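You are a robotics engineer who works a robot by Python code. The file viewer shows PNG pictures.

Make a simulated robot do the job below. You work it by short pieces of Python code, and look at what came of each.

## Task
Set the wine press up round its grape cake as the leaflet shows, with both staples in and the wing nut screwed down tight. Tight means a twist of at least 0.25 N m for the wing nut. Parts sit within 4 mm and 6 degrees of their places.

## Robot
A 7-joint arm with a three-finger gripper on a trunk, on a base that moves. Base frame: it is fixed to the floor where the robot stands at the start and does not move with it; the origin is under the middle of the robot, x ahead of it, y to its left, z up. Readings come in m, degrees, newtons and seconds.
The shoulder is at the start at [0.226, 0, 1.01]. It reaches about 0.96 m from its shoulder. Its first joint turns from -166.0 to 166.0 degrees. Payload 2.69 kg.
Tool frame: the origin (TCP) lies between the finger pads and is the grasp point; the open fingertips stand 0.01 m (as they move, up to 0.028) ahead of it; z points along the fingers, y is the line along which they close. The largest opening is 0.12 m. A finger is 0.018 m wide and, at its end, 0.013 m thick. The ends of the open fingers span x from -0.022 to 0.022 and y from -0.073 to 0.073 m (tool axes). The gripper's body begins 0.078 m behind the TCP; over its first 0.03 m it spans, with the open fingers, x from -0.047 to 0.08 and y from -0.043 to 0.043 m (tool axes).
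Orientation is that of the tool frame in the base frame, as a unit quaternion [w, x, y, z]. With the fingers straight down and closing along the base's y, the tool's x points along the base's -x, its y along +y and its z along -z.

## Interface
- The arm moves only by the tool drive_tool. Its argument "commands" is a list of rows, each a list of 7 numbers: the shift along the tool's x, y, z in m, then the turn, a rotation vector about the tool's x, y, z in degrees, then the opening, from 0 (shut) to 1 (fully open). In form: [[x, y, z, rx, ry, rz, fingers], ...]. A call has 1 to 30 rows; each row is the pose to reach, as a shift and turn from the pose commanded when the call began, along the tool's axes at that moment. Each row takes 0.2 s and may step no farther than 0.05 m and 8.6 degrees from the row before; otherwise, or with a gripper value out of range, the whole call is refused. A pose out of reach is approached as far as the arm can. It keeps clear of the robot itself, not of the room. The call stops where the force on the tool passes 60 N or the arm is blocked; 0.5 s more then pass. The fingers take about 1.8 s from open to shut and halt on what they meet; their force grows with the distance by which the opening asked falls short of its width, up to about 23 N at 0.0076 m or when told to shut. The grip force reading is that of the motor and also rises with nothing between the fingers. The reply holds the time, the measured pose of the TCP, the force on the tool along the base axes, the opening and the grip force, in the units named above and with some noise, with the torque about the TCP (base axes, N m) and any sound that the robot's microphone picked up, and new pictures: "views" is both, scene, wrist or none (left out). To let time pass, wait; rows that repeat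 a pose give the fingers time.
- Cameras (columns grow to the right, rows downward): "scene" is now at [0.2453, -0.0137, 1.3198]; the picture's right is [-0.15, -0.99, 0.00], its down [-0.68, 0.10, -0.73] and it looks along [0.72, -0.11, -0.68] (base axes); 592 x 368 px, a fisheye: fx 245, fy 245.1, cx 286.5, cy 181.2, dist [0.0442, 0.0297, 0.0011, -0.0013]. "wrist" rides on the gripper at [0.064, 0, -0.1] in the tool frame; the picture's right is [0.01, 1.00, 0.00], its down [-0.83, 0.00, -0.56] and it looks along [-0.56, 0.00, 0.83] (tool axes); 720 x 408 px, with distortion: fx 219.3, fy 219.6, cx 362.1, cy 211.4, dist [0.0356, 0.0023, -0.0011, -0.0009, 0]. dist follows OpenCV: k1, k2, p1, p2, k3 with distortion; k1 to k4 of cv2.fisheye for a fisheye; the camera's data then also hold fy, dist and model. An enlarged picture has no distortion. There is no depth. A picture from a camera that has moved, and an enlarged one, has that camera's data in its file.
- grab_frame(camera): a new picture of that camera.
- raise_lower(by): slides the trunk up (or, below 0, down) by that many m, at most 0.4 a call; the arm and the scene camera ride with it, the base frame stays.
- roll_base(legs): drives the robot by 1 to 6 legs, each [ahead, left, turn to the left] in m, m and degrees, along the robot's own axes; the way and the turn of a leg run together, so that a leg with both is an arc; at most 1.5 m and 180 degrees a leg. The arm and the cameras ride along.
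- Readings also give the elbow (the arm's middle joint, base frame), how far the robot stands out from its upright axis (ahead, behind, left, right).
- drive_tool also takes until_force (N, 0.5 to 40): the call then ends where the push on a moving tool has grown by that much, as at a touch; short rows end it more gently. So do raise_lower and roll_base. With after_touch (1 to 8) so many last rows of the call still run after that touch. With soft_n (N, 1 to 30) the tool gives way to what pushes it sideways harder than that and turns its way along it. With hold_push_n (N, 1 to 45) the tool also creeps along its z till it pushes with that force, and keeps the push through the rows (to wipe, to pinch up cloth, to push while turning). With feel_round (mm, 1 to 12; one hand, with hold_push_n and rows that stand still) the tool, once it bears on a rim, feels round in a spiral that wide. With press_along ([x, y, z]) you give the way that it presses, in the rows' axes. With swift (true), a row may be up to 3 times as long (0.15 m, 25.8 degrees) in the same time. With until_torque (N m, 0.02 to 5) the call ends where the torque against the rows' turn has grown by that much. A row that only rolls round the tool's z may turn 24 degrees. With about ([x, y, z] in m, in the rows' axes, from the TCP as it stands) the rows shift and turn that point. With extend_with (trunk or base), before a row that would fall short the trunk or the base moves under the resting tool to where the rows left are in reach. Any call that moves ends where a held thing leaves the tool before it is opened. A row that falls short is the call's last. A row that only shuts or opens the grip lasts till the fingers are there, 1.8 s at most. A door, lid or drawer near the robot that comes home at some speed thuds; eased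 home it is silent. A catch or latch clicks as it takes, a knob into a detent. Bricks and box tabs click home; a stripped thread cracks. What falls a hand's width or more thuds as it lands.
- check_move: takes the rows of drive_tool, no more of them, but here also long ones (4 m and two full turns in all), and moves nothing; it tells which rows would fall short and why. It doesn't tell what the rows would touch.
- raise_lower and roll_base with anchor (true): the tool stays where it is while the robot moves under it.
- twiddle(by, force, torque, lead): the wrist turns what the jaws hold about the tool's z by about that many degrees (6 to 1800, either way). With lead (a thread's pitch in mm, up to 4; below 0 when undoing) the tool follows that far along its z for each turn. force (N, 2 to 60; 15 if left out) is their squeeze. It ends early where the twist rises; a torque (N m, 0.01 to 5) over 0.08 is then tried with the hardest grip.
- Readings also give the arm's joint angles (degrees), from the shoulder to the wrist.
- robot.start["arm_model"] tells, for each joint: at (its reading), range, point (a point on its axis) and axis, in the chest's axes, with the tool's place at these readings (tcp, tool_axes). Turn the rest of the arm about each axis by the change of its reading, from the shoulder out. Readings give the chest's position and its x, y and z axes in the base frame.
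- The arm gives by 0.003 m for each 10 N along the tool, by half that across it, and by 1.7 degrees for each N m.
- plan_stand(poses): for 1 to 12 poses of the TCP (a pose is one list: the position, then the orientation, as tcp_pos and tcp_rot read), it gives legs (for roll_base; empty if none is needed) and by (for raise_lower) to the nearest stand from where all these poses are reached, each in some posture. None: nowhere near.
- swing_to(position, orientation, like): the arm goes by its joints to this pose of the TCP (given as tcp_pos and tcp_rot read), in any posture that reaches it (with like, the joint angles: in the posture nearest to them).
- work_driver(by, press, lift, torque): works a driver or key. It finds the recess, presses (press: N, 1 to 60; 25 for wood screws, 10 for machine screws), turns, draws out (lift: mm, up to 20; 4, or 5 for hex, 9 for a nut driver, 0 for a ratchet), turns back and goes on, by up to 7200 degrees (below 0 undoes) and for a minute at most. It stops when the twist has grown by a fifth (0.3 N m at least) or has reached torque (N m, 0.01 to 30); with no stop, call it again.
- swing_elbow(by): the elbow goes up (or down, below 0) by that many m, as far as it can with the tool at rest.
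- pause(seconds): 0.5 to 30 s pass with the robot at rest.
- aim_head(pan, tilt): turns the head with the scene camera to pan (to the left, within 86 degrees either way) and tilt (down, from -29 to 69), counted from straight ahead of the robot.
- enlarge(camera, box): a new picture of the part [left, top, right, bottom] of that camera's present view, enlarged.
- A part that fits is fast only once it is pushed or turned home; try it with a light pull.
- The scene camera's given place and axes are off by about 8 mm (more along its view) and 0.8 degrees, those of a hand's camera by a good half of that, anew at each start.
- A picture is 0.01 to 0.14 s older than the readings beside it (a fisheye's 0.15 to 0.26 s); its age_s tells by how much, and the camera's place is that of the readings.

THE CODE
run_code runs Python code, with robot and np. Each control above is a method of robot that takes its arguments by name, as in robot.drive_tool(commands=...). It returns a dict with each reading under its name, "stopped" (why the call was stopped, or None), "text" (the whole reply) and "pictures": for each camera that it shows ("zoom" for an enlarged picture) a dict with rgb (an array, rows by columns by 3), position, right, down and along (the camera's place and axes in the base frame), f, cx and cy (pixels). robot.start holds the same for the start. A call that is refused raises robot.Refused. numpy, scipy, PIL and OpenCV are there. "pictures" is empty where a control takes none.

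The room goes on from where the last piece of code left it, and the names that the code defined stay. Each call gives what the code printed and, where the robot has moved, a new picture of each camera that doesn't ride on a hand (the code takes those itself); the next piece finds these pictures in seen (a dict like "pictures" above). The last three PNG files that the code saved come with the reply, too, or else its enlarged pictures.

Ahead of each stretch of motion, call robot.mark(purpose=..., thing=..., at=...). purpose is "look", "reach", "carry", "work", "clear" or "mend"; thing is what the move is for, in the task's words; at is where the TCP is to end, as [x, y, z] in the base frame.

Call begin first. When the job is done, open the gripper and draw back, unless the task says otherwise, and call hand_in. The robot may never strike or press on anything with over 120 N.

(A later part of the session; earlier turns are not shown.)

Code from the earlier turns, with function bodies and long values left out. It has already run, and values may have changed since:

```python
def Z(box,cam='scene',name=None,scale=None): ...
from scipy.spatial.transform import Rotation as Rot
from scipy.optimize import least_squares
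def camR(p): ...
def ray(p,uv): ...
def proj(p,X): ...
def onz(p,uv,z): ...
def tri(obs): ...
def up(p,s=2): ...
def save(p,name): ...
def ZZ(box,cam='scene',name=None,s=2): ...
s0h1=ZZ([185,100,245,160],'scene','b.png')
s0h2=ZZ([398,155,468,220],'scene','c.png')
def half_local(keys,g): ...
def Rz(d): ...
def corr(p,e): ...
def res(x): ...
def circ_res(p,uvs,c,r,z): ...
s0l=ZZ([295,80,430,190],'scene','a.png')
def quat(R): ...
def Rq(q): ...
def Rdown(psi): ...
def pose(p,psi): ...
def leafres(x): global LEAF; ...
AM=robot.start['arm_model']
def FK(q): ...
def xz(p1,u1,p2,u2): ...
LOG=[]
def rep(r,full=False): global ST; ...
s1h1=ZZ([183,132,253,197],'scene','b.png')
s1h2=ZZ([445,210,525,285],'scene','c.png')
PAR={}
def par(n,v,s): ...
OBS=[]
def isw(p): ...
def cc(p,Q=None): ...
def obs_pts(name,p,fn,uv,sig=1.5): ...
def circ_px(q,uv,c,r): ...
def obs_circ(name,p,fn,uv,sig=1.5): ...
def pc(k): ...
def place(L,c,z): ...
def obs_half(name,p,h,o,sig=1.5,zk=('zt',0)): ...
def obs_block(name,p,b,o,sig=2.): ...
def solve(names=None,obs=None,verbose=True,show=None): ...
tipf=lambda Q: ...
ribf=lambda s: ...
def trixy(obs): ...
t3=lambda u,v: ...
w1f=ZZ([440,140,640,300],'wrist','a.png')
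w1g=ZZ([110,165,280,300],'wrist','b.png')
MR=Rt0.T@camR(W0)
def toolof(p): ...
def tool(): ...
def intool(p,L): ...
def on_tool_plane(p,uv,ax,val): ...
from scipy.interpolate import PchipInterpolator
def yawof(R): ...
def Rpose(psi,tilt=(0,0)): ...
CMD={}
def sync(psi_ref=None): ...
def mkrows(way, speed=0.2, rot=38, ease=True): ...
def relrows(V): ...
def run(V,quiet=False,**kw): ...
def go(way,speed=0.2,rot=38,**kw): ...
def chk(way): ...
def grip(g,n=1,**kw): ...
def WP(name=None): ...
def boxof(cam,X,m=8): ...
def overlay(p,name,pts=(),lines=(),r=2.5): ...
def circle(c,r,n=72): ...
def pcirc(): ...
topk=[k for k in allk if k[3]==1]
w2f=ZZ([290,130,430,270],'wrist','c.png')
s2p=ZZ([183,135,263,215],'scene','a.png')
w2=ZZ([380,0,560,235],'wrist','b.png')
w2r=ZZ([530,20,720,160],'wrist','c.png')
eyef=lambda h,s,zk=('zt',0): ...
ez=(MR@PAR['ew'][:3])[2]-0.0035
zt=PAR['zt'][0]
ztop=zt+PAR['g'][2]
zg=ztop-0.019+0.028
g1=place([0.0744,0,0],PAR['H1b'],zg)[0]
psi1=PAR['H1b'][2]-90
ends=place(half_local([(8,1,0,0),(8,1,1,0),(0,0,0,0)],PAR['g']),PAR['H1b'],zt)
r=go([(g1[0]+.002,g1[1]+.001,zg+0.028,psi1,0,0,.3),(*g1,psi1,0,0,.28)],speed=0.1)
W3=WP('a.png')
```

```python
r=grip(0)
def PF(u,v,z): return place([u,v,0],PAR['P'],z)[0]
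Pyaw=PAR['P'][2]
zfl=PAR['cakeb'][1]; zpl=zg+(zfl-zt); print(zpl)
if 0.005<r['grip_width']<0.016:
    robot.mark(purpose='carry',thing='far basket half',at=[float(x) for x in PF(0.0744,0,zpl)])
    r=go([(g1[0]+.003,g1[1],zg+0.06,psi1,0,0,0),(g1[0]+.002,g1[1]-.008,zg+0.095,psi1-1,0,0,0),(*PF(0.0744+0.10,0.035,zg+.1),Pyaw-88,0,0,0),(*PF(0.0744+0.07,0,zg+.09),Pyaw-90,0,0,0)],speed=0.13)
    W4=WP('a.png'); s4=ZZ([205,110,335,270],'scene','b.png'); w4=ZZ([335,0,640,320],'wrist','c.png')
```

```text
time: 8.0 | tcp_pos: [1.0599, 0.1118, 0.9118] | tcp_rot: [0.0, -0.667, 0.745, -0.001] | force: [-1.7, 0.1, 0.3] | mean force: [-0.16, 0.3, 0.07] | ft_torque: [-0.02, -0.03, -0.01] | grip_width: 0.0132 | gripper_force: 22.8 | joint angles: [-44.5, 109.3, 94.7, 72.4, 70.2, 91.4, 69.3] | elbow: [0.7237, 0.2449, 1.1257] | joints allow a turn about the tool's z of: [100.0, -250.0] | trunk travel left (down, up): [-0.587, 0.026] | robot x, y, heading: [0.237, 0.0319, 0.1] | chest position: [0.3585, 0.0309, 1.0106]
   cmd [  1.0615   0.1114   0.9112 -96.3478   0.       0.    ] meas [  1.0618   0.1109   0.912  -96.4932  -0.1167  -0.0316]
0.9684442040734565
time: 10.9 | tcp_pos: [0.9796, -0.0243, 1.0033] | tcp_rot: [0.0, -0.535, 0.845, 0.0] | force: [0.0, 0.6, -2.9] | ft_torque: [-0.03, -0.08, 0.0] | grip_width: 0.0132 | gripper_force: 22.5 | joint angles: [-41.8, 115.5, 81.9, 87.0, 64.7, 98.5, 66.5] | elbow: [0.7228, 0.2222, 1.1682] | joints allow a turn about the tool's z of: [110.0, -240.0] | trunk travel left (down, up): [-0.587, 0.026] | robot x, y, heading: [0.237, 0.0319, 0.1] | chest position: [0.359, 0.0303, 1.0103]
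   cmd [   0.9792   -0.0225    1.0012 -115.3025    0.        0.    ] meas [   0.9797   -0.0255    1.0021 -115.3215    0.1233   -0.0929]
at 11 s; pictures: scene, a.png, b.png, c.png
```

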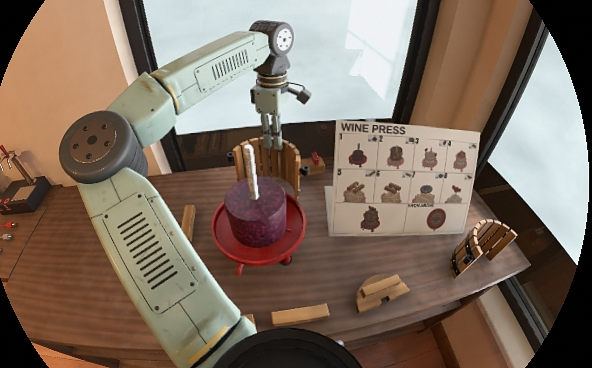

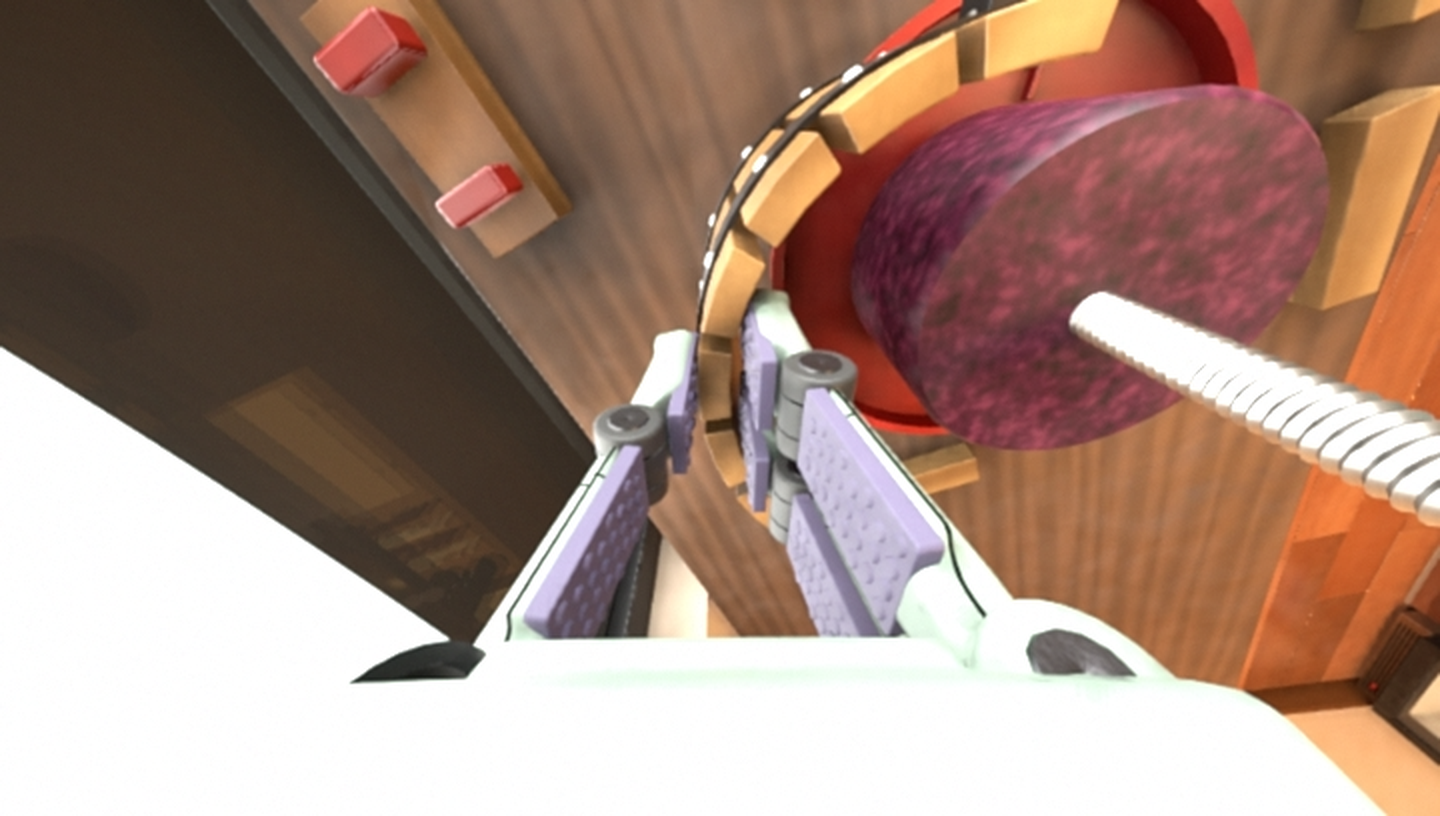

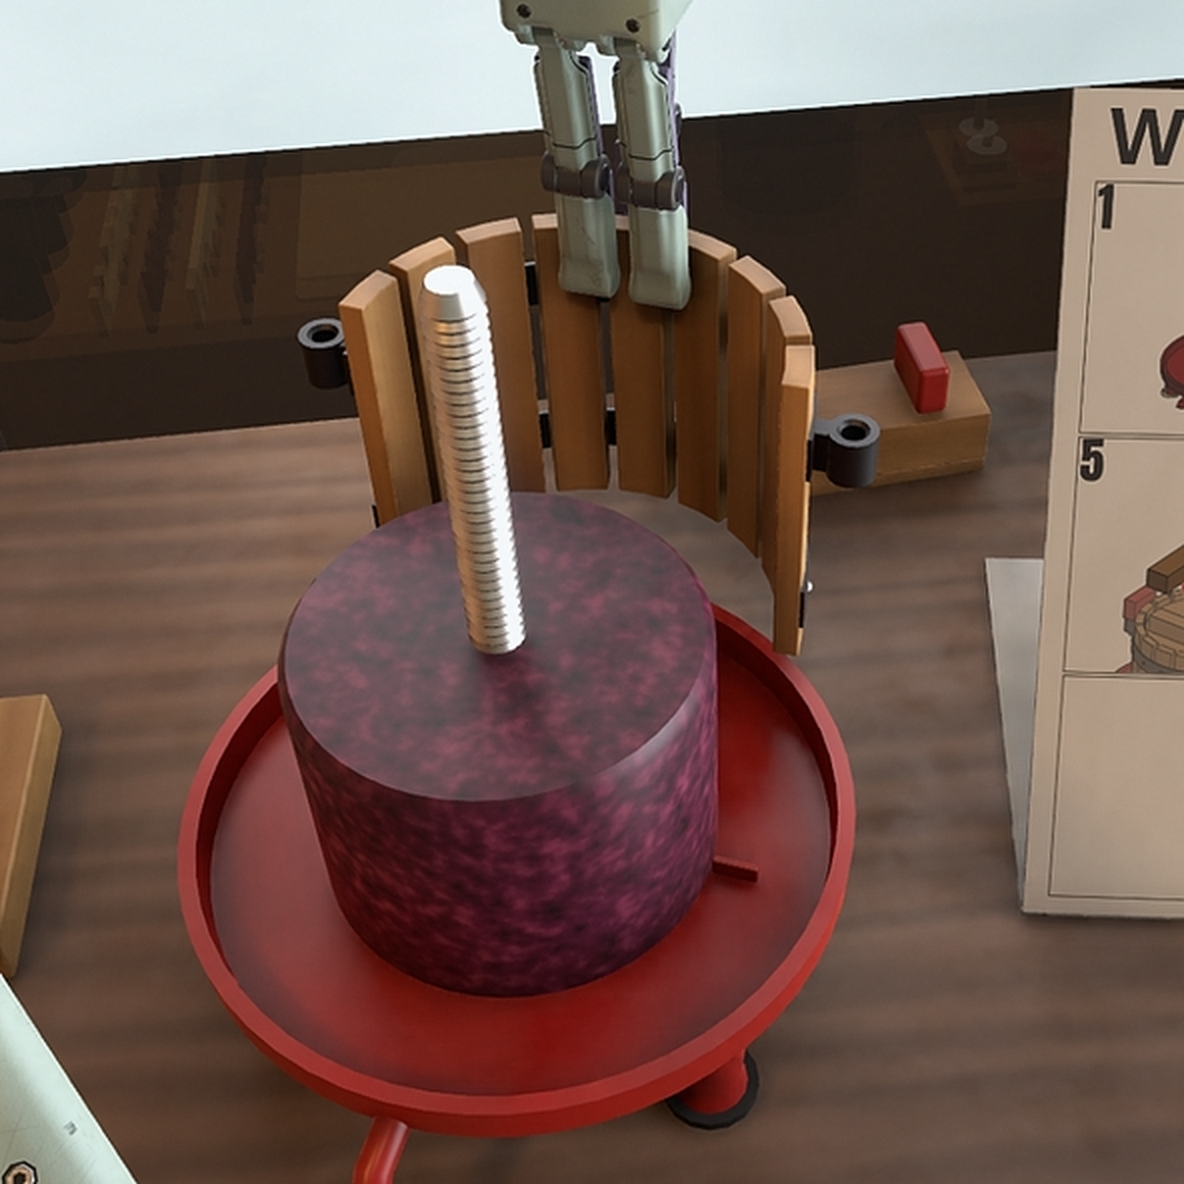

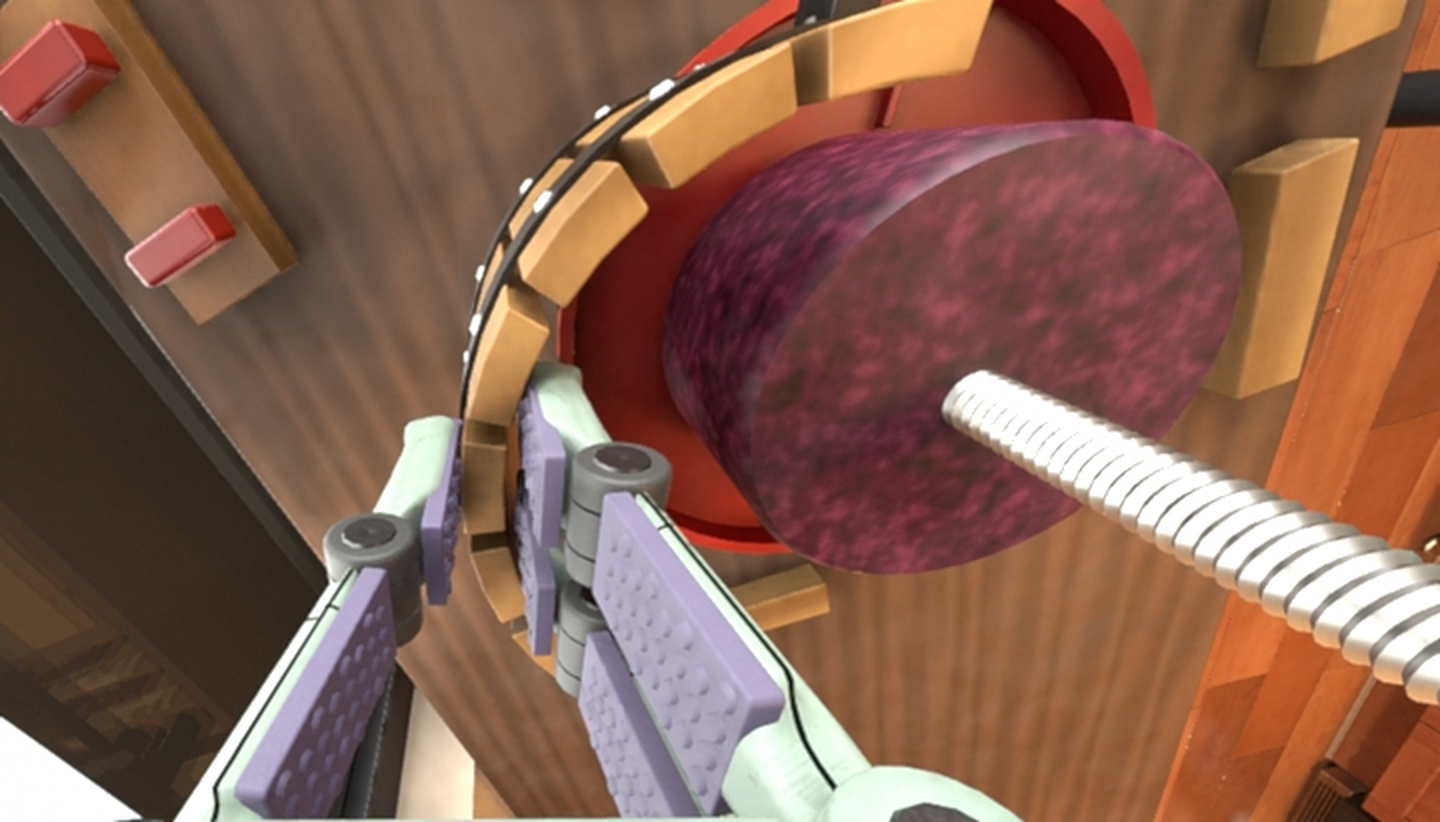

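```python
def mkrows(way,speed=0.2,rot=38,ease=True):
    W=np.array([list(CMD['v'])+[CMD['g']]]+[list(w) for w in way],float)
    seg=np.maximum(np.maximum(np.linalg.norm(np.diff(W[:,:3],axis=0),axis=1)/speed,np.linalg.norm(np.diff(W[:,3:6],axis=0),axis=1)/rot),1e-3)
    s=np.r_[0,np.cumsum(seg)]; f=PchipInterpolator(s,W)
    ss=np.linspace(0,s[-1],800);D=f(ss)
    dt=np.maximum(np.maximum(np.linalg.norm(np.diff(D[:,:3],axis=0),axis=1)/speed,np.linalg.norm(np.diff(D[:,3:6],axis=0),axis=1)/rot),1e-7)
    T=np.r_[0,np.cumsum(dt)]; k=T[-1]/0.2
    if ease and k>1.5:
        m=max(0,int(np.ceil(k-2.0))); w=np.r_[.5,np.ones(m),.8,.5,.2]
    else: w=np.ones(max(1,int(np.ceil(k))))
    tt=np.cumsum(w)/w.sum()*T[-1]
    return f(np.interp(tt,T,ss))
# in-hand pose: object frame -> tool frame
def inhand(L,h,R0): return np.atleast_2d(L)@(Rot.from_rotvec(np.radians(h[3:])).as_matrix()@R0).T+h[:3]
RH=Rdown(-90).T
par('hh',[0,0.0744,0.1335,0,0,0],[.005,.005,.005,3,3,3])
o={(8,1,0,1):(971,68),(8,0,0,1):(830,98),(8,0,1,1):(829,26),(7,1,0,1):(797,112),(7,1,1,1):(790,43),(7,0,0,1):(672,189),(7,0,1,1):(647,138),(6,1,0,1):(648,209),(6,1,1,1):(618,163),(6,0,0,1):(565,306),(6,0,1,1):(527,280),(5,1,0,1):(549,328),(5,1,1,1):(509,307),(5,0,0,1):(507,426),(5,0,1,1):(468,420),(4,1,0,1):(504,447),(4,1,1,1):(465,444),(4,0,0,1):(503,530),(4,0,1,1):(467,535),(3,1,0,1):(506,546),(3,1,1,1):(471,554)}
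ob0=OBS; OBS=[]
ks=list(o);obs_pts('w',w4,lambda Q:intool(w4,inhand(half_local(ks,Q['g']),Q['hh'],RH)),list(o.values()))
solve(['hh'])
o2={(0,0,1,1):(339,303),(0,0,0,1):(362,306),(0,1,0,1):(397,279),(0,1,1,1):(379,270),(8,1,0,1):(780,383),(8,1,1,1):(806,388),(8,0,0,1):(788,345),(8,0,1,1):(814,346),(8,1,0,0):(774,650),(8,1,1,0):(797,655),(4,1,0,0):(667,497),(4,0,0,0):(619,488),(5,1,0,0):(719,522),(6,1,0,0):(757,557)}
ks2=list(o2);par('lag',[0,0,0],.002)
obs_pts('s',s4,lambda Q:intool(w4,inhand(np.r_[half_local(ks2,Q['g']),[Q['eye'],Q['eye']*[1,-1,1]]],Q['hh'],RH))+Q['lag'],list(o2.values())+[(321,334),(853,431)])
solve(['hh','lag'])
OBS=ob0
overlay(w4,'a.png',[],pcirc())
w4s=ZZ([140,0,300,135],'wrist','b.png')
```

```text
hh [-0.0009  0.0747  0.1334 -0.5363 -0.1416  0.0296] +- [0.0012 0.0014 0.0009 0.6507 0.5522 0.1105]
{'w': 1.3}
hh [-0.0007  0.0736  0.1338 -0.0676 -0.0185  0.1081] +- [0.0002 0.0004 0.0002 0.1526 0.1058 0.0873]
lag [0.001  0.0011 0.001 ] +- [0.0008 0.0002 0.0007]
{'w': 1.3, 's': 1.3}
at 11 s; pictures: a.png, b.png
```

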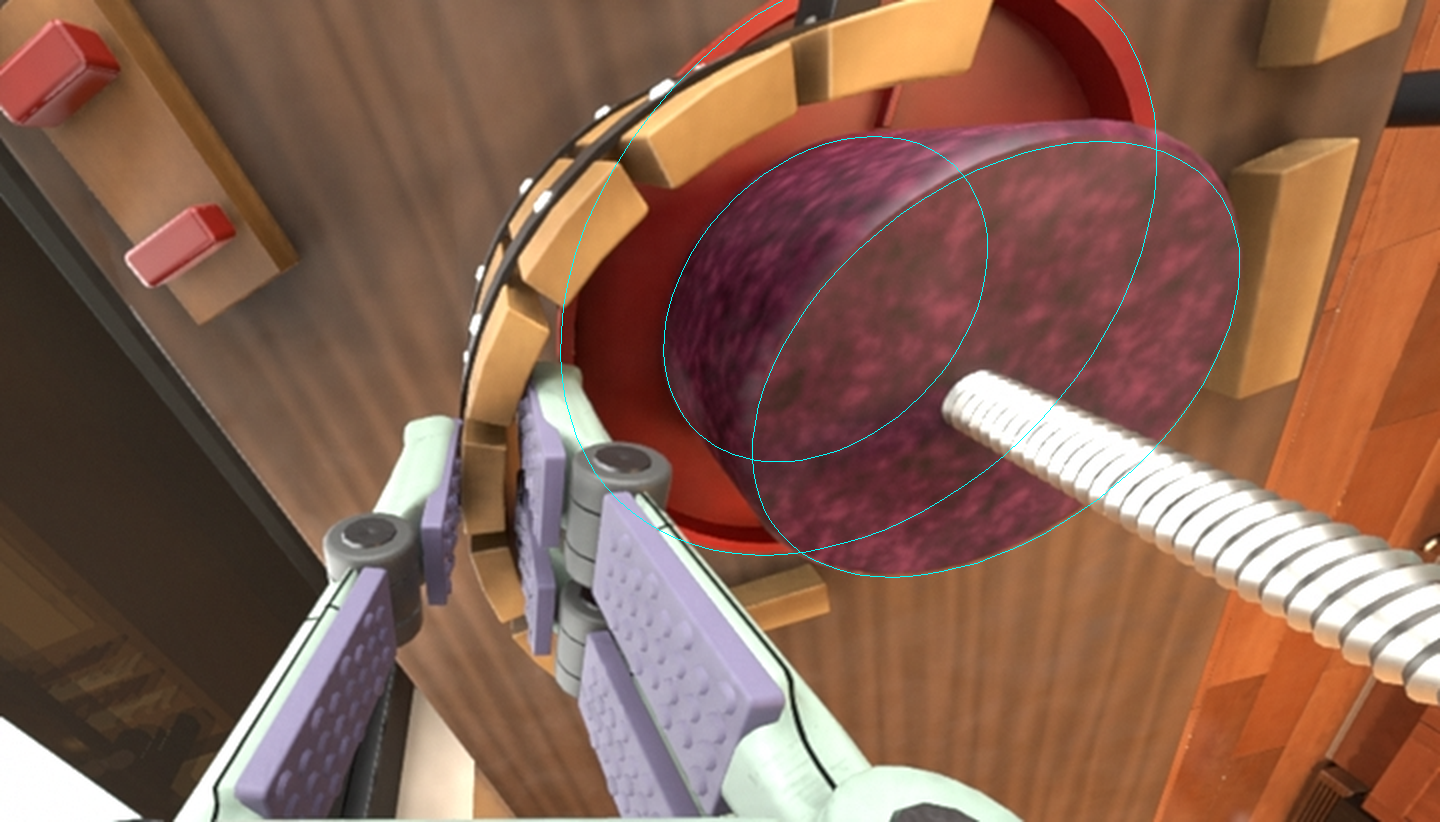

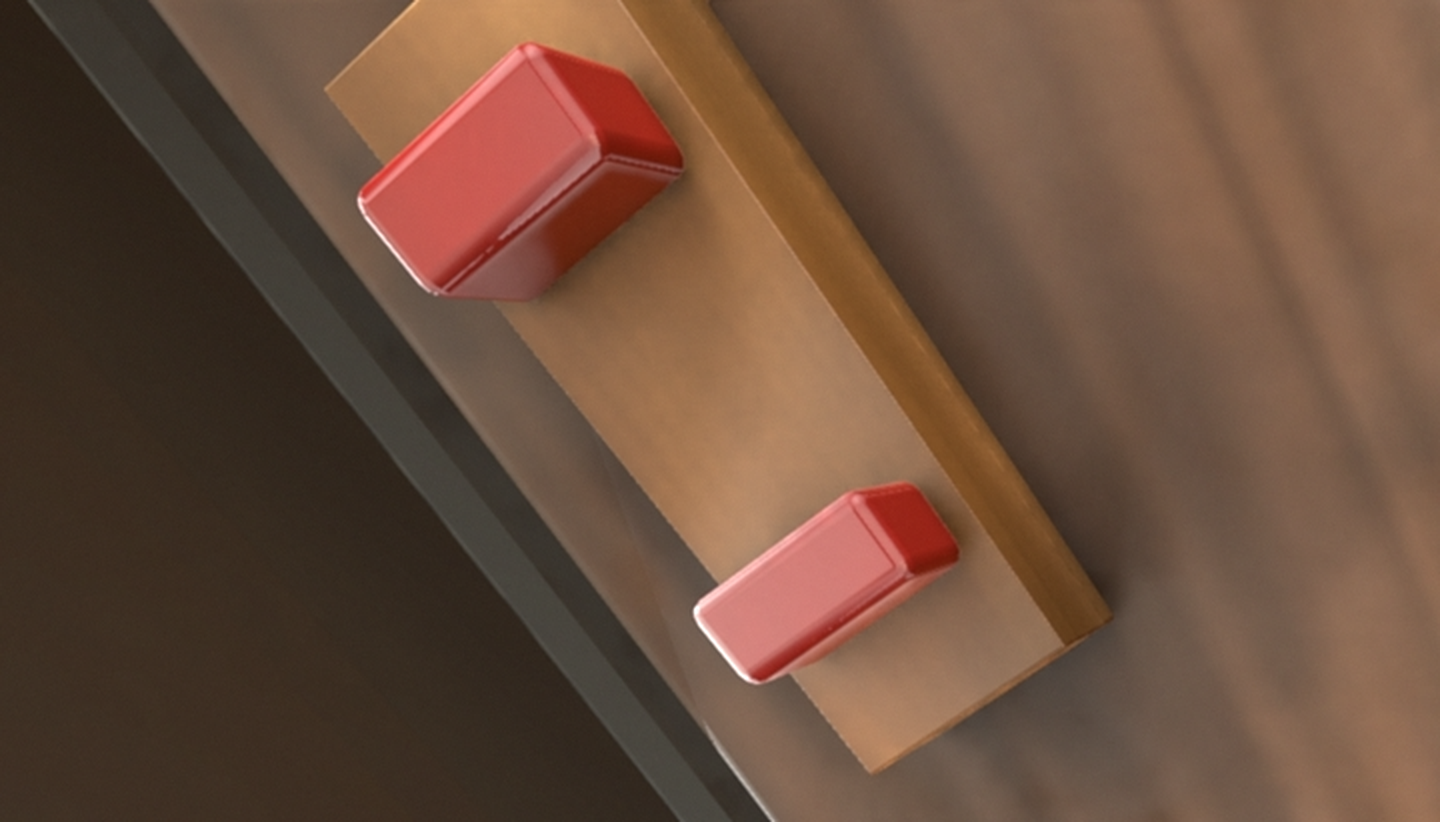

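```python
def tcp_for(origin,yaw,h,R0,psi_ref):
    # object upright at origin with yaw; returns x,y,z,psi,tx,ty
    Ro=Rot.from_rotvec(np.radians(h[3:])).as_matrix()@R0
    R=Rz(yaw)@Ro.T; t=np.array(origin)-R@h[:3]
    ax=np.cross([0,0,-1],R[:,2]); n=np.linalg.norm(ax); rv=ax/n*np.arcsin(n) if n>1e-9 else ax
    psi=yawof(Rot.from_rotvec(-rv).as_matrix()@R); psi+=360*round((psi_ref-psi)/360)
    return np.r_[t,psi,np.degrees(rv[:2])]
def objnow(h,R0):
    t,R=tool(); Ro=R@Rot.from_rotvec(np.radians(h[3:])).as_matrix()@R0; o=t+R@h[:3]
    uv=Rz(-PAR['P'][2])@(o-[PAR['P'][0],PAR['P'][1],0]); return uv,yawof(Ro)-PAR['P'][2],np.degrees((Rz(-PAR['P'][2])@Ro[:,2])[:2])
hh=PAR['hh'].copy()
T=lambda u,v,dz:(*tcp_for(PF(u,v,zfl+dz),Pyaw,hh,RH,-115),0)
print(objnow(hh,RH))
r=go([T(0.03,0,0.026),T(0.008,0,0.018),T(0.0015,0,0.009)],speed=0.06)
print(objnow(hh,RH))
s5=ZZ([205,150,315,270],'scene','b.png'); w5=ZZ([335,0,640,320],'wrist');overlay(w5,'c.png',[],pcirc())
```

```text
(array([ 0.0726, -0.0014,  0.8682]), np.float64(-0.1268859234433357), array([ 0.0362, -0.1697]))
time: 12.9 | tcp_pos: [0.9175, 0.0077, 0.9803] | tcp_rot: [0.001, -0.535, 0.845, 0.0] | force: [0.2, 0.4, -2.8] | ft_torque: [-0.05, -0.1, 0.01] | grip_width: 0.0132 | gripper_force: 23.2 | joint angles: [-53.0, 111.4, 75.6, 103.3, 65.7, 98.2, 60.7] | elbow: [0.683, 0.2778, 1.1488] | joints allow a turn about the tool's z of: [110.0, -240.0] | trunk travel left (down, up): [-0.587, 0.026] | robot x, y, heading: [0.237, 0.0319, 0.1] | chest position: [0.3593, 0.0316, 1.0099]
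   cmd [   0.9162    0.0067    0.978  -115.1944   -0.0455   -0.0532] meas [   0.9165    0.0063    0.9793 -115.3049    0.2195    0.0528]
(array([0.0014, 0.0003, 0.8456]), np.float64(-0.10998302038371577), array([ 0.2091, -0.1944]))
at 13 s; pictures: scene, b.png, c.png
```

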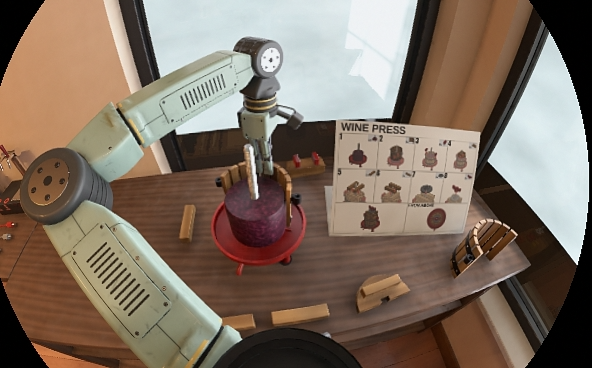

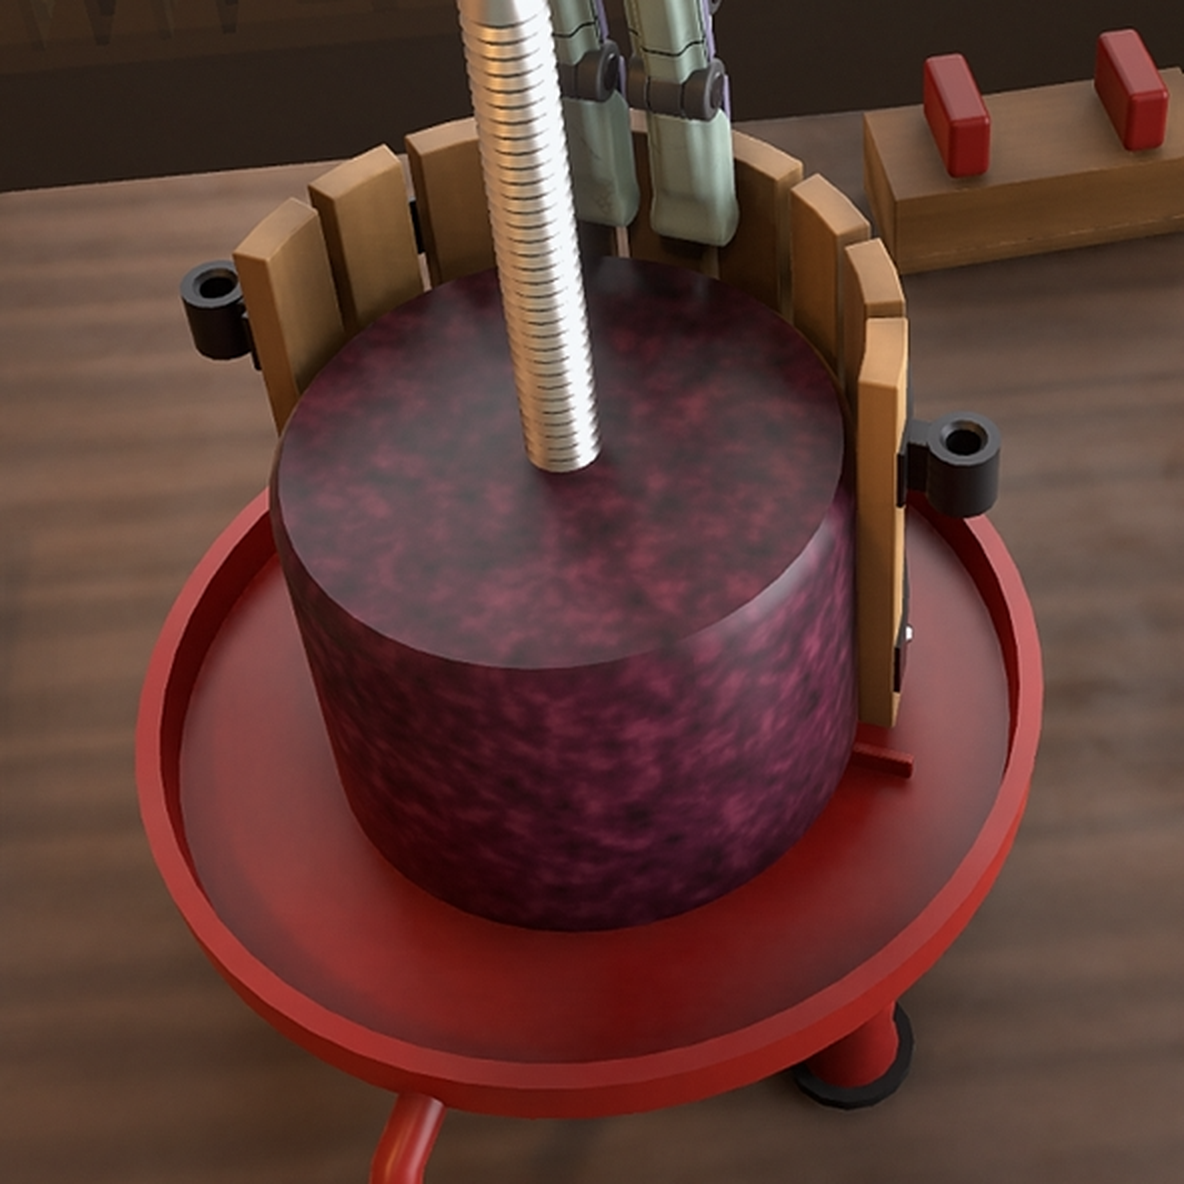

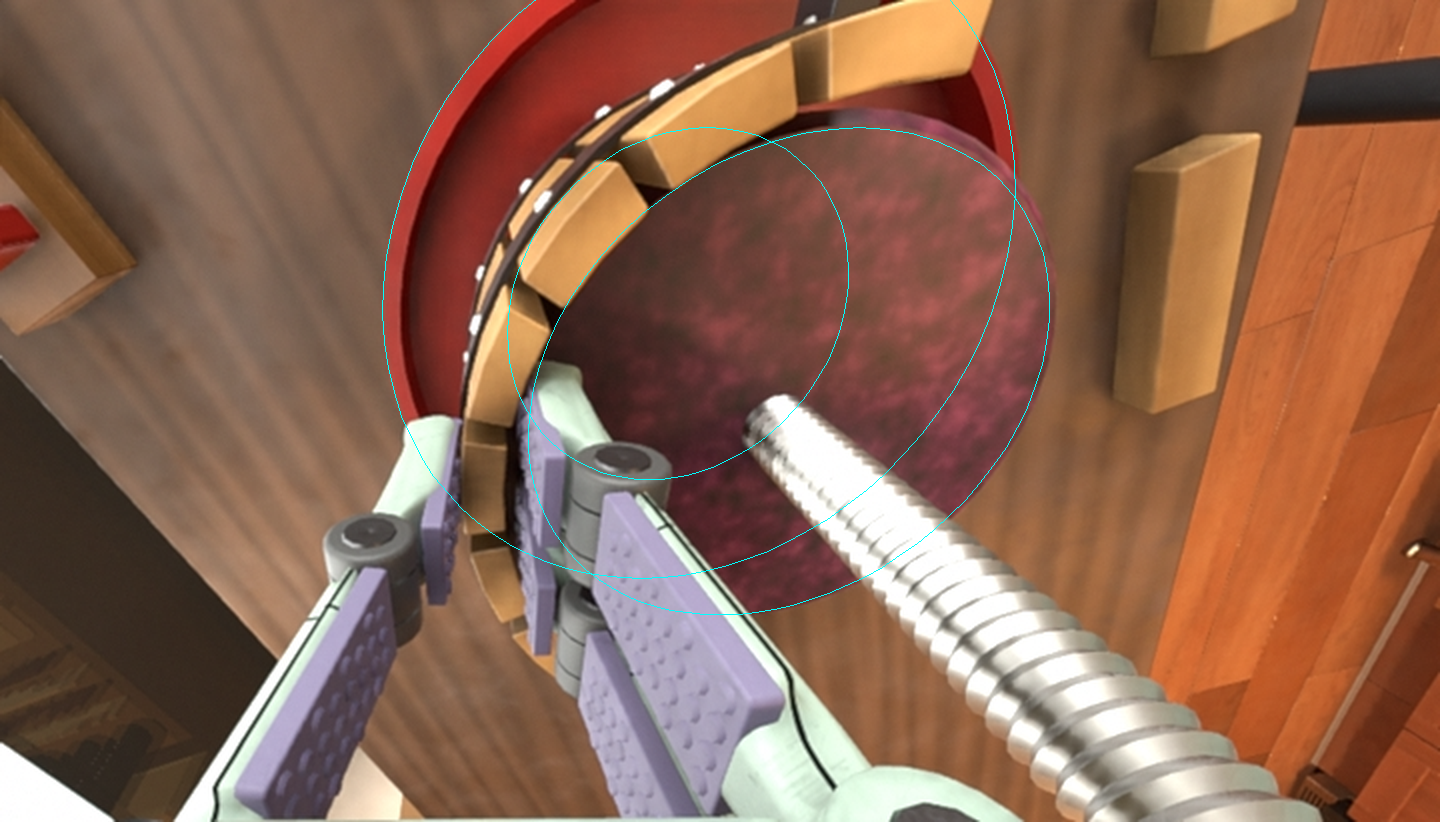

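```python
r=run([T(0.0006,-0.0002,0.006),T(0.0,-0.0003,0.003),T(0,-0.0003,0.001),T(0,-0.0003,-0.0005),T(0,-0.0003,-0.0015),T(0,-0.0003,-0.0025),T(0,-0.0003,-0.0035),T(0,-0.0003,-0.0045)],until_force=3)
print(objnow(hh,RH))
s5=ZZ([205,150,315,270],'scene','b.png')
```

```text
time: 14.7 | tcp_pos: [0.9144, 0.0065, 0.9703] | tcp_rot: [0.0, -0.535, 0.845, 0.0] | force: [-0.4, -0.4, -2.4] | ft_torque: [-0.07, 0.04, -0.04] | grip_width: 0.0132 | gripper_force: 23.4 | joint angles: [-53.4, 110.8, 76.1, 104.5, 66.3, 97.4, 60.3] | elbow: [0.6855, 0.2833, 1.145] | joints allow a turn about the tool's z of: [110.0, -230.0] | trunk travel left (down, up): [-0.587, 0.026] | robot x, y, heading: [0.237, 0.0319, 0.1] | chest position: [0.3592, 0.0315, 1.0099] | stopped in row 6: the force on the tool changed by as much as was asked; the commanded pose now lies on the row's line, as far along as the tool got
   cmd [   0.9148    0.0071    0.9645 -115.1944   -0.0455   -0.0532] meas [   0.9152    0.0056    0.9699 -115.3703    0.1103    0.0239]
STOPPED stopped in row 6: the force on the tool changed by as much as was asked; the commanded pose now lies on the row's line, as far along as the tool got
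(array([ 0.0007, -0.0009,  0.8362]), np.float64(-0.17567426576564316), array([ 0.1362, -0.1081]))
at 15 s; pictures: scene, b.png
```

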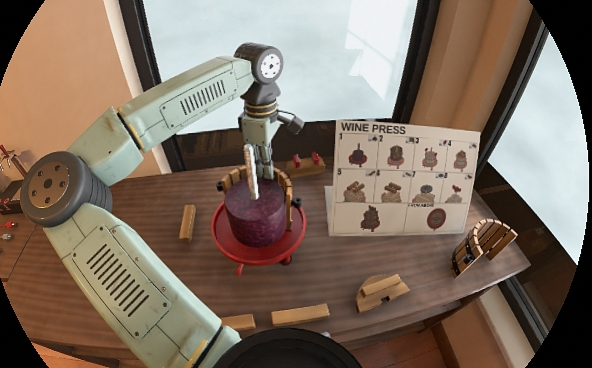

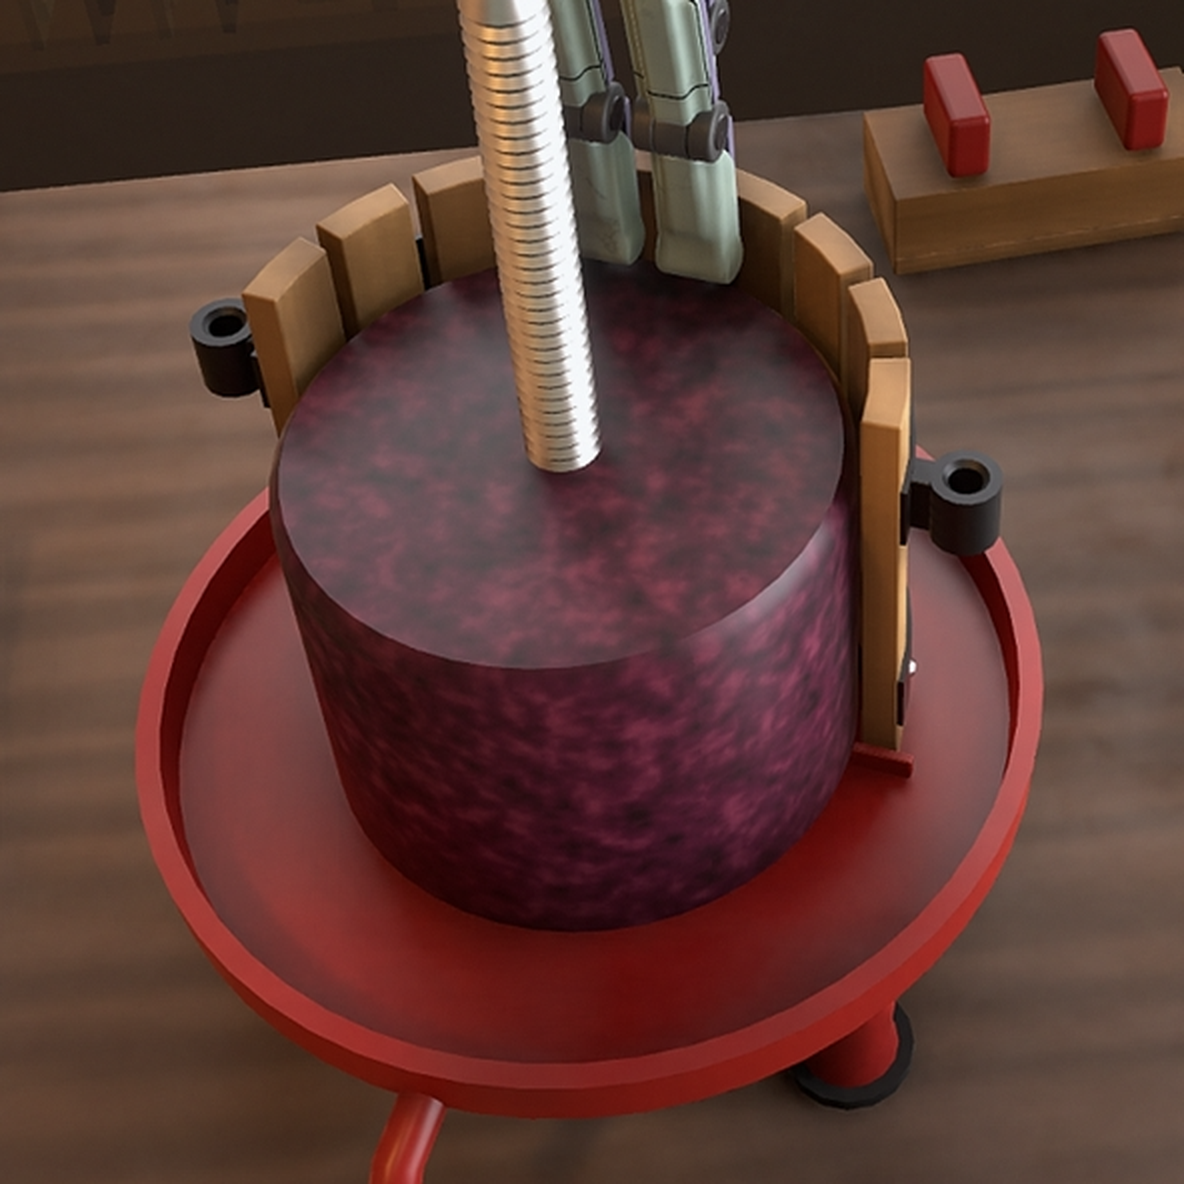

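```python
CMD['v']=np.array([0.9148,0.0071,0.9699,-115.1944,-0.0455,-0.0532])
def run(V,quiet=False,**kw):
    V=np.array(V,float)
    while len(V):
        n=min(30,len(V))
        while abs(V[n-1,3]-CMD['v'][3])>178: n-=1
        prev=np.r_[CMD['v'],CMD['g']]
        r=robot.drive_tool(commands=relrows(V[:n]),**kw)
        Vn=np.r_[[prev],V[:n]]
        CMD['v']=V[n-1,:6].copy();CMD['g']=V[n-1,6];V=V[n:]
        rep(r)
        m=sync()
        if r['stopped']:
            D=np.concatenate([np.linspace(Vn[i],Vn[i+1],50) for i in range(len(Vn)-1)])
            d=np.linalg.norm((D[:,:4]-m[:4])*[1,1,1,0.0005],axis=1);k=d.argmin()
            CMD['v']=D[k,:6].copy();CMD['g']=D[k,6]
        print('   cmd',CMD['v'],'meas',m)
        if r['stopped']: break
    return r
QR=np.array(AM['range'])
def ikstep(q,p,R,chest,it=6,w=None):
    q=np.array(q,float)
    for _ in range(it):
        t,Rc,pts,axs=FK(q);e=np.r_[p-chest-t,Rot.from_matrix(R@Rc.T).as_rotvec()]
        J=np.r_[np.cross(axs,t-pts).T,axs.T]
        q+=np.degrees(J.T@np.linalg.solve(J@J.T+1e-5*np.eye(6),e))
    return q
def simpath(q,V,chest):
    out=[]
    for v in V: q=ikstep(q,np.array(v[:3]),Rpose(v[3],v[4:6]),chest);out.append(q)
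    return np.array(out)
ch=np.array(ST['chest position'])
prev=LOG[0]
for L in LOG[1:]:
    a=np.r_[prev['tcp_pos'],(yawof(Rq(prev['tcp_rot']))+270)%360-270,0,0];b=np.r_[L['tcp_pos'],(yawof(Rq(L['tcp_rot']))+270)%360-270,0,0]
    print(simpath(prev['joint angles'],np.linspace(a,b,20),ch)[-1].round(1),L['joint angles']);prev=L
se=ZZ([10,80,300,300],'scene','a.png')
```

```text
[-34.1 108.3  91.8  47.2  75.2 101.   76.8] [-32.9, 110.3, 96.9, 45.6, 70.4, 99.6, 78.1]
[-33.9 110.4  96.8  47.2  70.4  99.   77.5] [-33.0, 110.3, 96.9, 45.8, 70.4, 99.5, 78.1]
[-44.9 109.5  95.   72.8  69.9  91.2  69.1] [-44.5, 109.3, 94.8, 72.4, 70.2, 91.4, 69.3]
[-45.  109.4  94.7  72.8  70.1  91.4  69. ] [-44.5, 109.3, 94.7, 72.4, 70.2, 91.4, 69.3]
[-42.2 117.9  84.3  86.9  62.2  96.5  67.6] [-41.8, 115.5, 81.9, 87.0, 64.7, 98.5, 66.5]
[-54.  114.5  77.7 103.1  63.3  95.4  62.3] [-53.0, 111.4, 75.6, 103.3, 65.7, 98.2, 60.7]
[-53.6 110.7  76.1 104.6  66.2  97.4  60.2] [-53.4, 110.8, 76.1, 104.5, 66.3, 97.4, 60.3]
at 15 s; pictures: a.png
```

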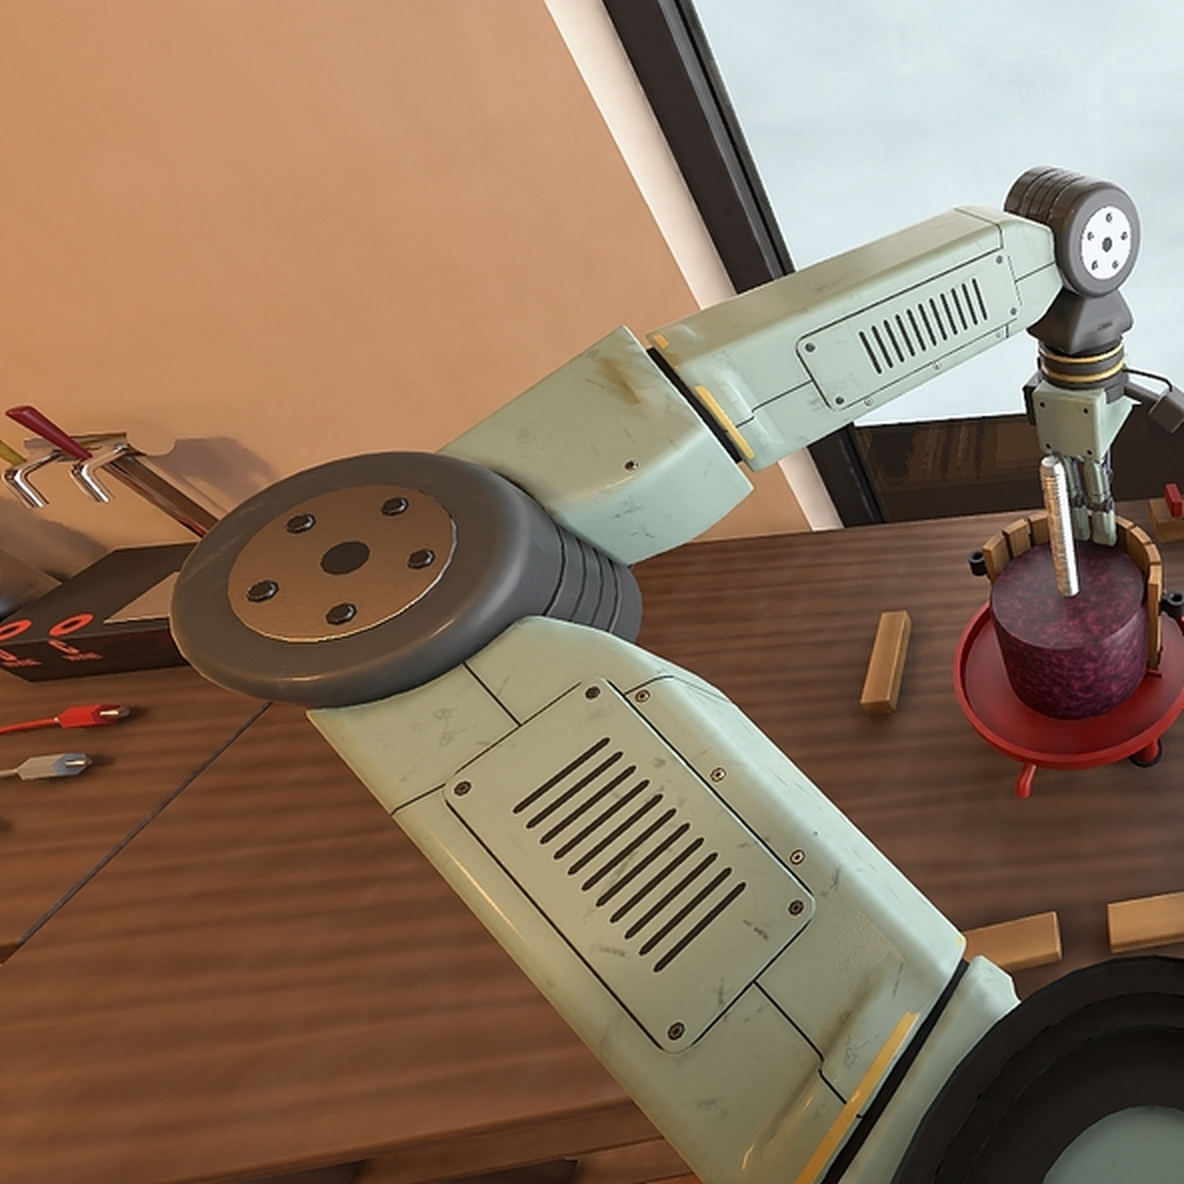

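```python
def boxpts(lo,hi,step=0.012):
    g=[np.linspace(a,b,max(2,int(np.ceil((b-a)/step))+1)) for a,b in zip(lo,hi)]
    P=np.array(np.meshgrid(*g)).reshape(3,-1).T
    return P[((np.isclose(P,lo))|(np.isclose(P,hi))).any(1)]
def cylpts(c,r,h,ax=1):
    o=[]
    for y in np.linspace(-h,h,9):
        for rr in ([r] if abs(y)<h-1e-6 else [r,r*.7,r*.35]):
            for a in np.linspace(0,2*np.pi,24,endpoint=False): o.append([rr*np.cos(a),y,rr*np.sin(a)] if ax==1 else [rr*np.cos(a),rr*np.sin(a),y])
    return np.array(o)+c
_,_,P0,A0=FK(np.zeros(7))
def linkT(q):
    R=np.eye(3);t=np.zeros(3);o=[]
    for i in range(7):
        Ri=Rot.from_rotvec(A0[i]*np.radians(q[i])).as_matrix();t=R@(P0[i]-Ri@P0[i])+t;R=R@Ri;o.append((R,t))
    return o
tz=lambda P:np.array(P)*[-1,1,-1]+[0.1,0,-0.9555]
SH=[('upper',2,boxpts([.053,-.047,-.32],[.15,.047,-.108])),('elbow',3,cylpts([.1353,0,-.36],.052,.056)),('l4',3,boxpts([.057,-.043,-.475],[.15,.043,-.39])),
('fore',4,boxpts([.063,-.037,-.69],[.137,.037,-.475])),('wrist',5,cylpts([.1,0,-.72],.04,.043)),('l6',5,cylpts([.1,0,-.785],.038,.035,2)),
('body',6,tz(boxpts([-.047,-.043,-.135],[.03,.043,-.078]))),('cam',6,tz(boxpts([.05,-.02,-.128],[.085,.02,-.095])))]
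def armpts(q,chest,head=0):
    Tq=linkT(q);return {n:(P@Tq[i][0].T+Tq[i][1])@Rz(head).T+chest for n,i,P in SH}
ap=armpts(ST['joint angles'],ch);overlay(se,'a.png',list(ap.values()),r=1)
# leaflet refit
def leafres2(x):
    bl=np.array([x[0],x[1],zt+0.003]); u=Rz(x[2])@[0,-1,0]; n=Rz(x[2])@[1,0,0]; v=np.cos(np.radians(x[3]))*np.array([0,0,1])+np.sin(np.radians(x[3]))*n
    global LEAF,LF; LEAF=np.array([bl,bl+u*x[4],bl+v*x[5]+u*x[4],bl+v*x[5]]); LF=(bl,u,v,x[4],x[5])
    return np.r_[(proj(cc(s0l),LEAF[[0,3,2]])-[(35,979),(56,251),(1119,263)]).ravel(),proj(cc(s4),LEAF[3])-(1074,88),proj(cc(s4),LEAF[0])-(1025,911),proj(cc(s1h2),LEAF[1])-(209,374)]
ff=least_squares(leafres2,[.83,-.15,-11,30,.42,.3]);print(ff.x,ff.fun);print(LEAF)
def d_leaf(P):
    bl,u,v,a,b=LF;D=P-bl;return np.linalg.norm(D-np.outer(np.clip(D@u,0,a),u)-np.outer(np.clip(D@v,0,b),v),axis=1)-0.004
def d_cyl(P,r,top):
    dr=np.maximum(np.linalg.norm(P[:,:2]-PAR['P'][:2],axis=1)-r,0);return np.hypot(dr,np.maximum(P[:,2]-top,0))
OBST={'leaf':d_leaf,'spindle':lambda P:d_cyl(P,.009,1.071),'basket':lambda P:d_cyl(P,.1,.975),'rwall':lambda P:P[:,1]+0.775,'bwall':lambda P:1.2-P[:,0]}
def clear(Qs,chest,head=0,verbose=True):
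    best={}
    for k,q in enumerate(np.atleast_2d(Qs)):
        for n,P in armpts(q,chest,head).items():
            for on,f in OBST.items():
                d=f(P).min()
                if on not in best or d<best[on][0]: best[on]=(round(float(d),3),n,k)
    if verbose: print(best)
    return best
g2=place([0.0744,0,0],PAR['H2'],zg)[0]; psi2=PAR['H2'][2]-90; print(g2,psi2)
sv=dict(CMD);CMD['v']=CMD['v']+[0,0,.026,0,0,0]
way=[(0.914,0.0,1.015,-114,0,0,.28),(0.87,-0.12,1.025,-108,0,0,.28),(0.74,-0.40,1.0,-92,0,0,.3),(g2[0]+.002,g2[1]+.004,zg+0.05,psi2,0,0,.3)]
V=mkrows(way);CMD.update(sv)
Qs=simpath(ST['joint angles'],V,ch+[0,0,.026]);print(Qs.round());clear(Qs,ch+[0,0,.026]);
```

```text
[  0.8187  -0.143  -11.7584  30.368    0.4223   0.3017] [ 0.4845  0.4767  0.2222  0.5977 -0.1153  0.0959  0.8298 -0.5577 -1.5613  0.2598  0.1152 -0.4627]
[[ 0.8187 -0.143   0.7808]
 [ 0.7327 -0.5565  0.7808]
 [ 0.882  -0.5875  1.0411]
 [ 0.968  -0.1741  1.0411]]
[ 0.6882 -0.5123  0.9112] -86.23915768518957
[[-53. 112.  75. 103.  65.  99.  59.]
 [-49. 114.  75. 104.  63.  98.  52.]
 [-45. 116.  75. 105.  61.  97.  46.]
 [-41. 117.  76. 105.  60.  95.  40.]
 [-37. 119.  77. 106.  58.  94.  33.]
 [-32. 121.  78. 105.  57.  92.  27.]
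 [-27. 122.  80. 105.  56.  91.  22.]
 [-21. 123.  82. 103.  56.  89.  16.]
 [-15. 124.  84. 102.  55.  88.  11.]
 [ -9. 125.  87.  99.  55.  87.   6.]
 [ -2. 125.  90.  96.  55.  87.   1.]
 [  5. 125.  93.  93.  55.  86.  -3.]
 [ 12. 124.  96.  89.  56.  86.  -7.]
 [ 18. 123.  99.  84.  57.  86. -10.]
 [ 24. 121. 101.  80.  58.  86. -12.]
 [ 27. 120. 102.  78.  58.  86. -13.]
 [ 28. 119. 103.  77.  58.  86. -14.]]
{'leaf': (0.087, 'body', 3), 'spindle': (0.032, 'body', 0), 'basket': (0.117, 'body', 0), 'rwall': (0.18, 'cam', 16), 'bwall': (0.228, 'body', 0)}
at 15 s; pictures: a.png
```

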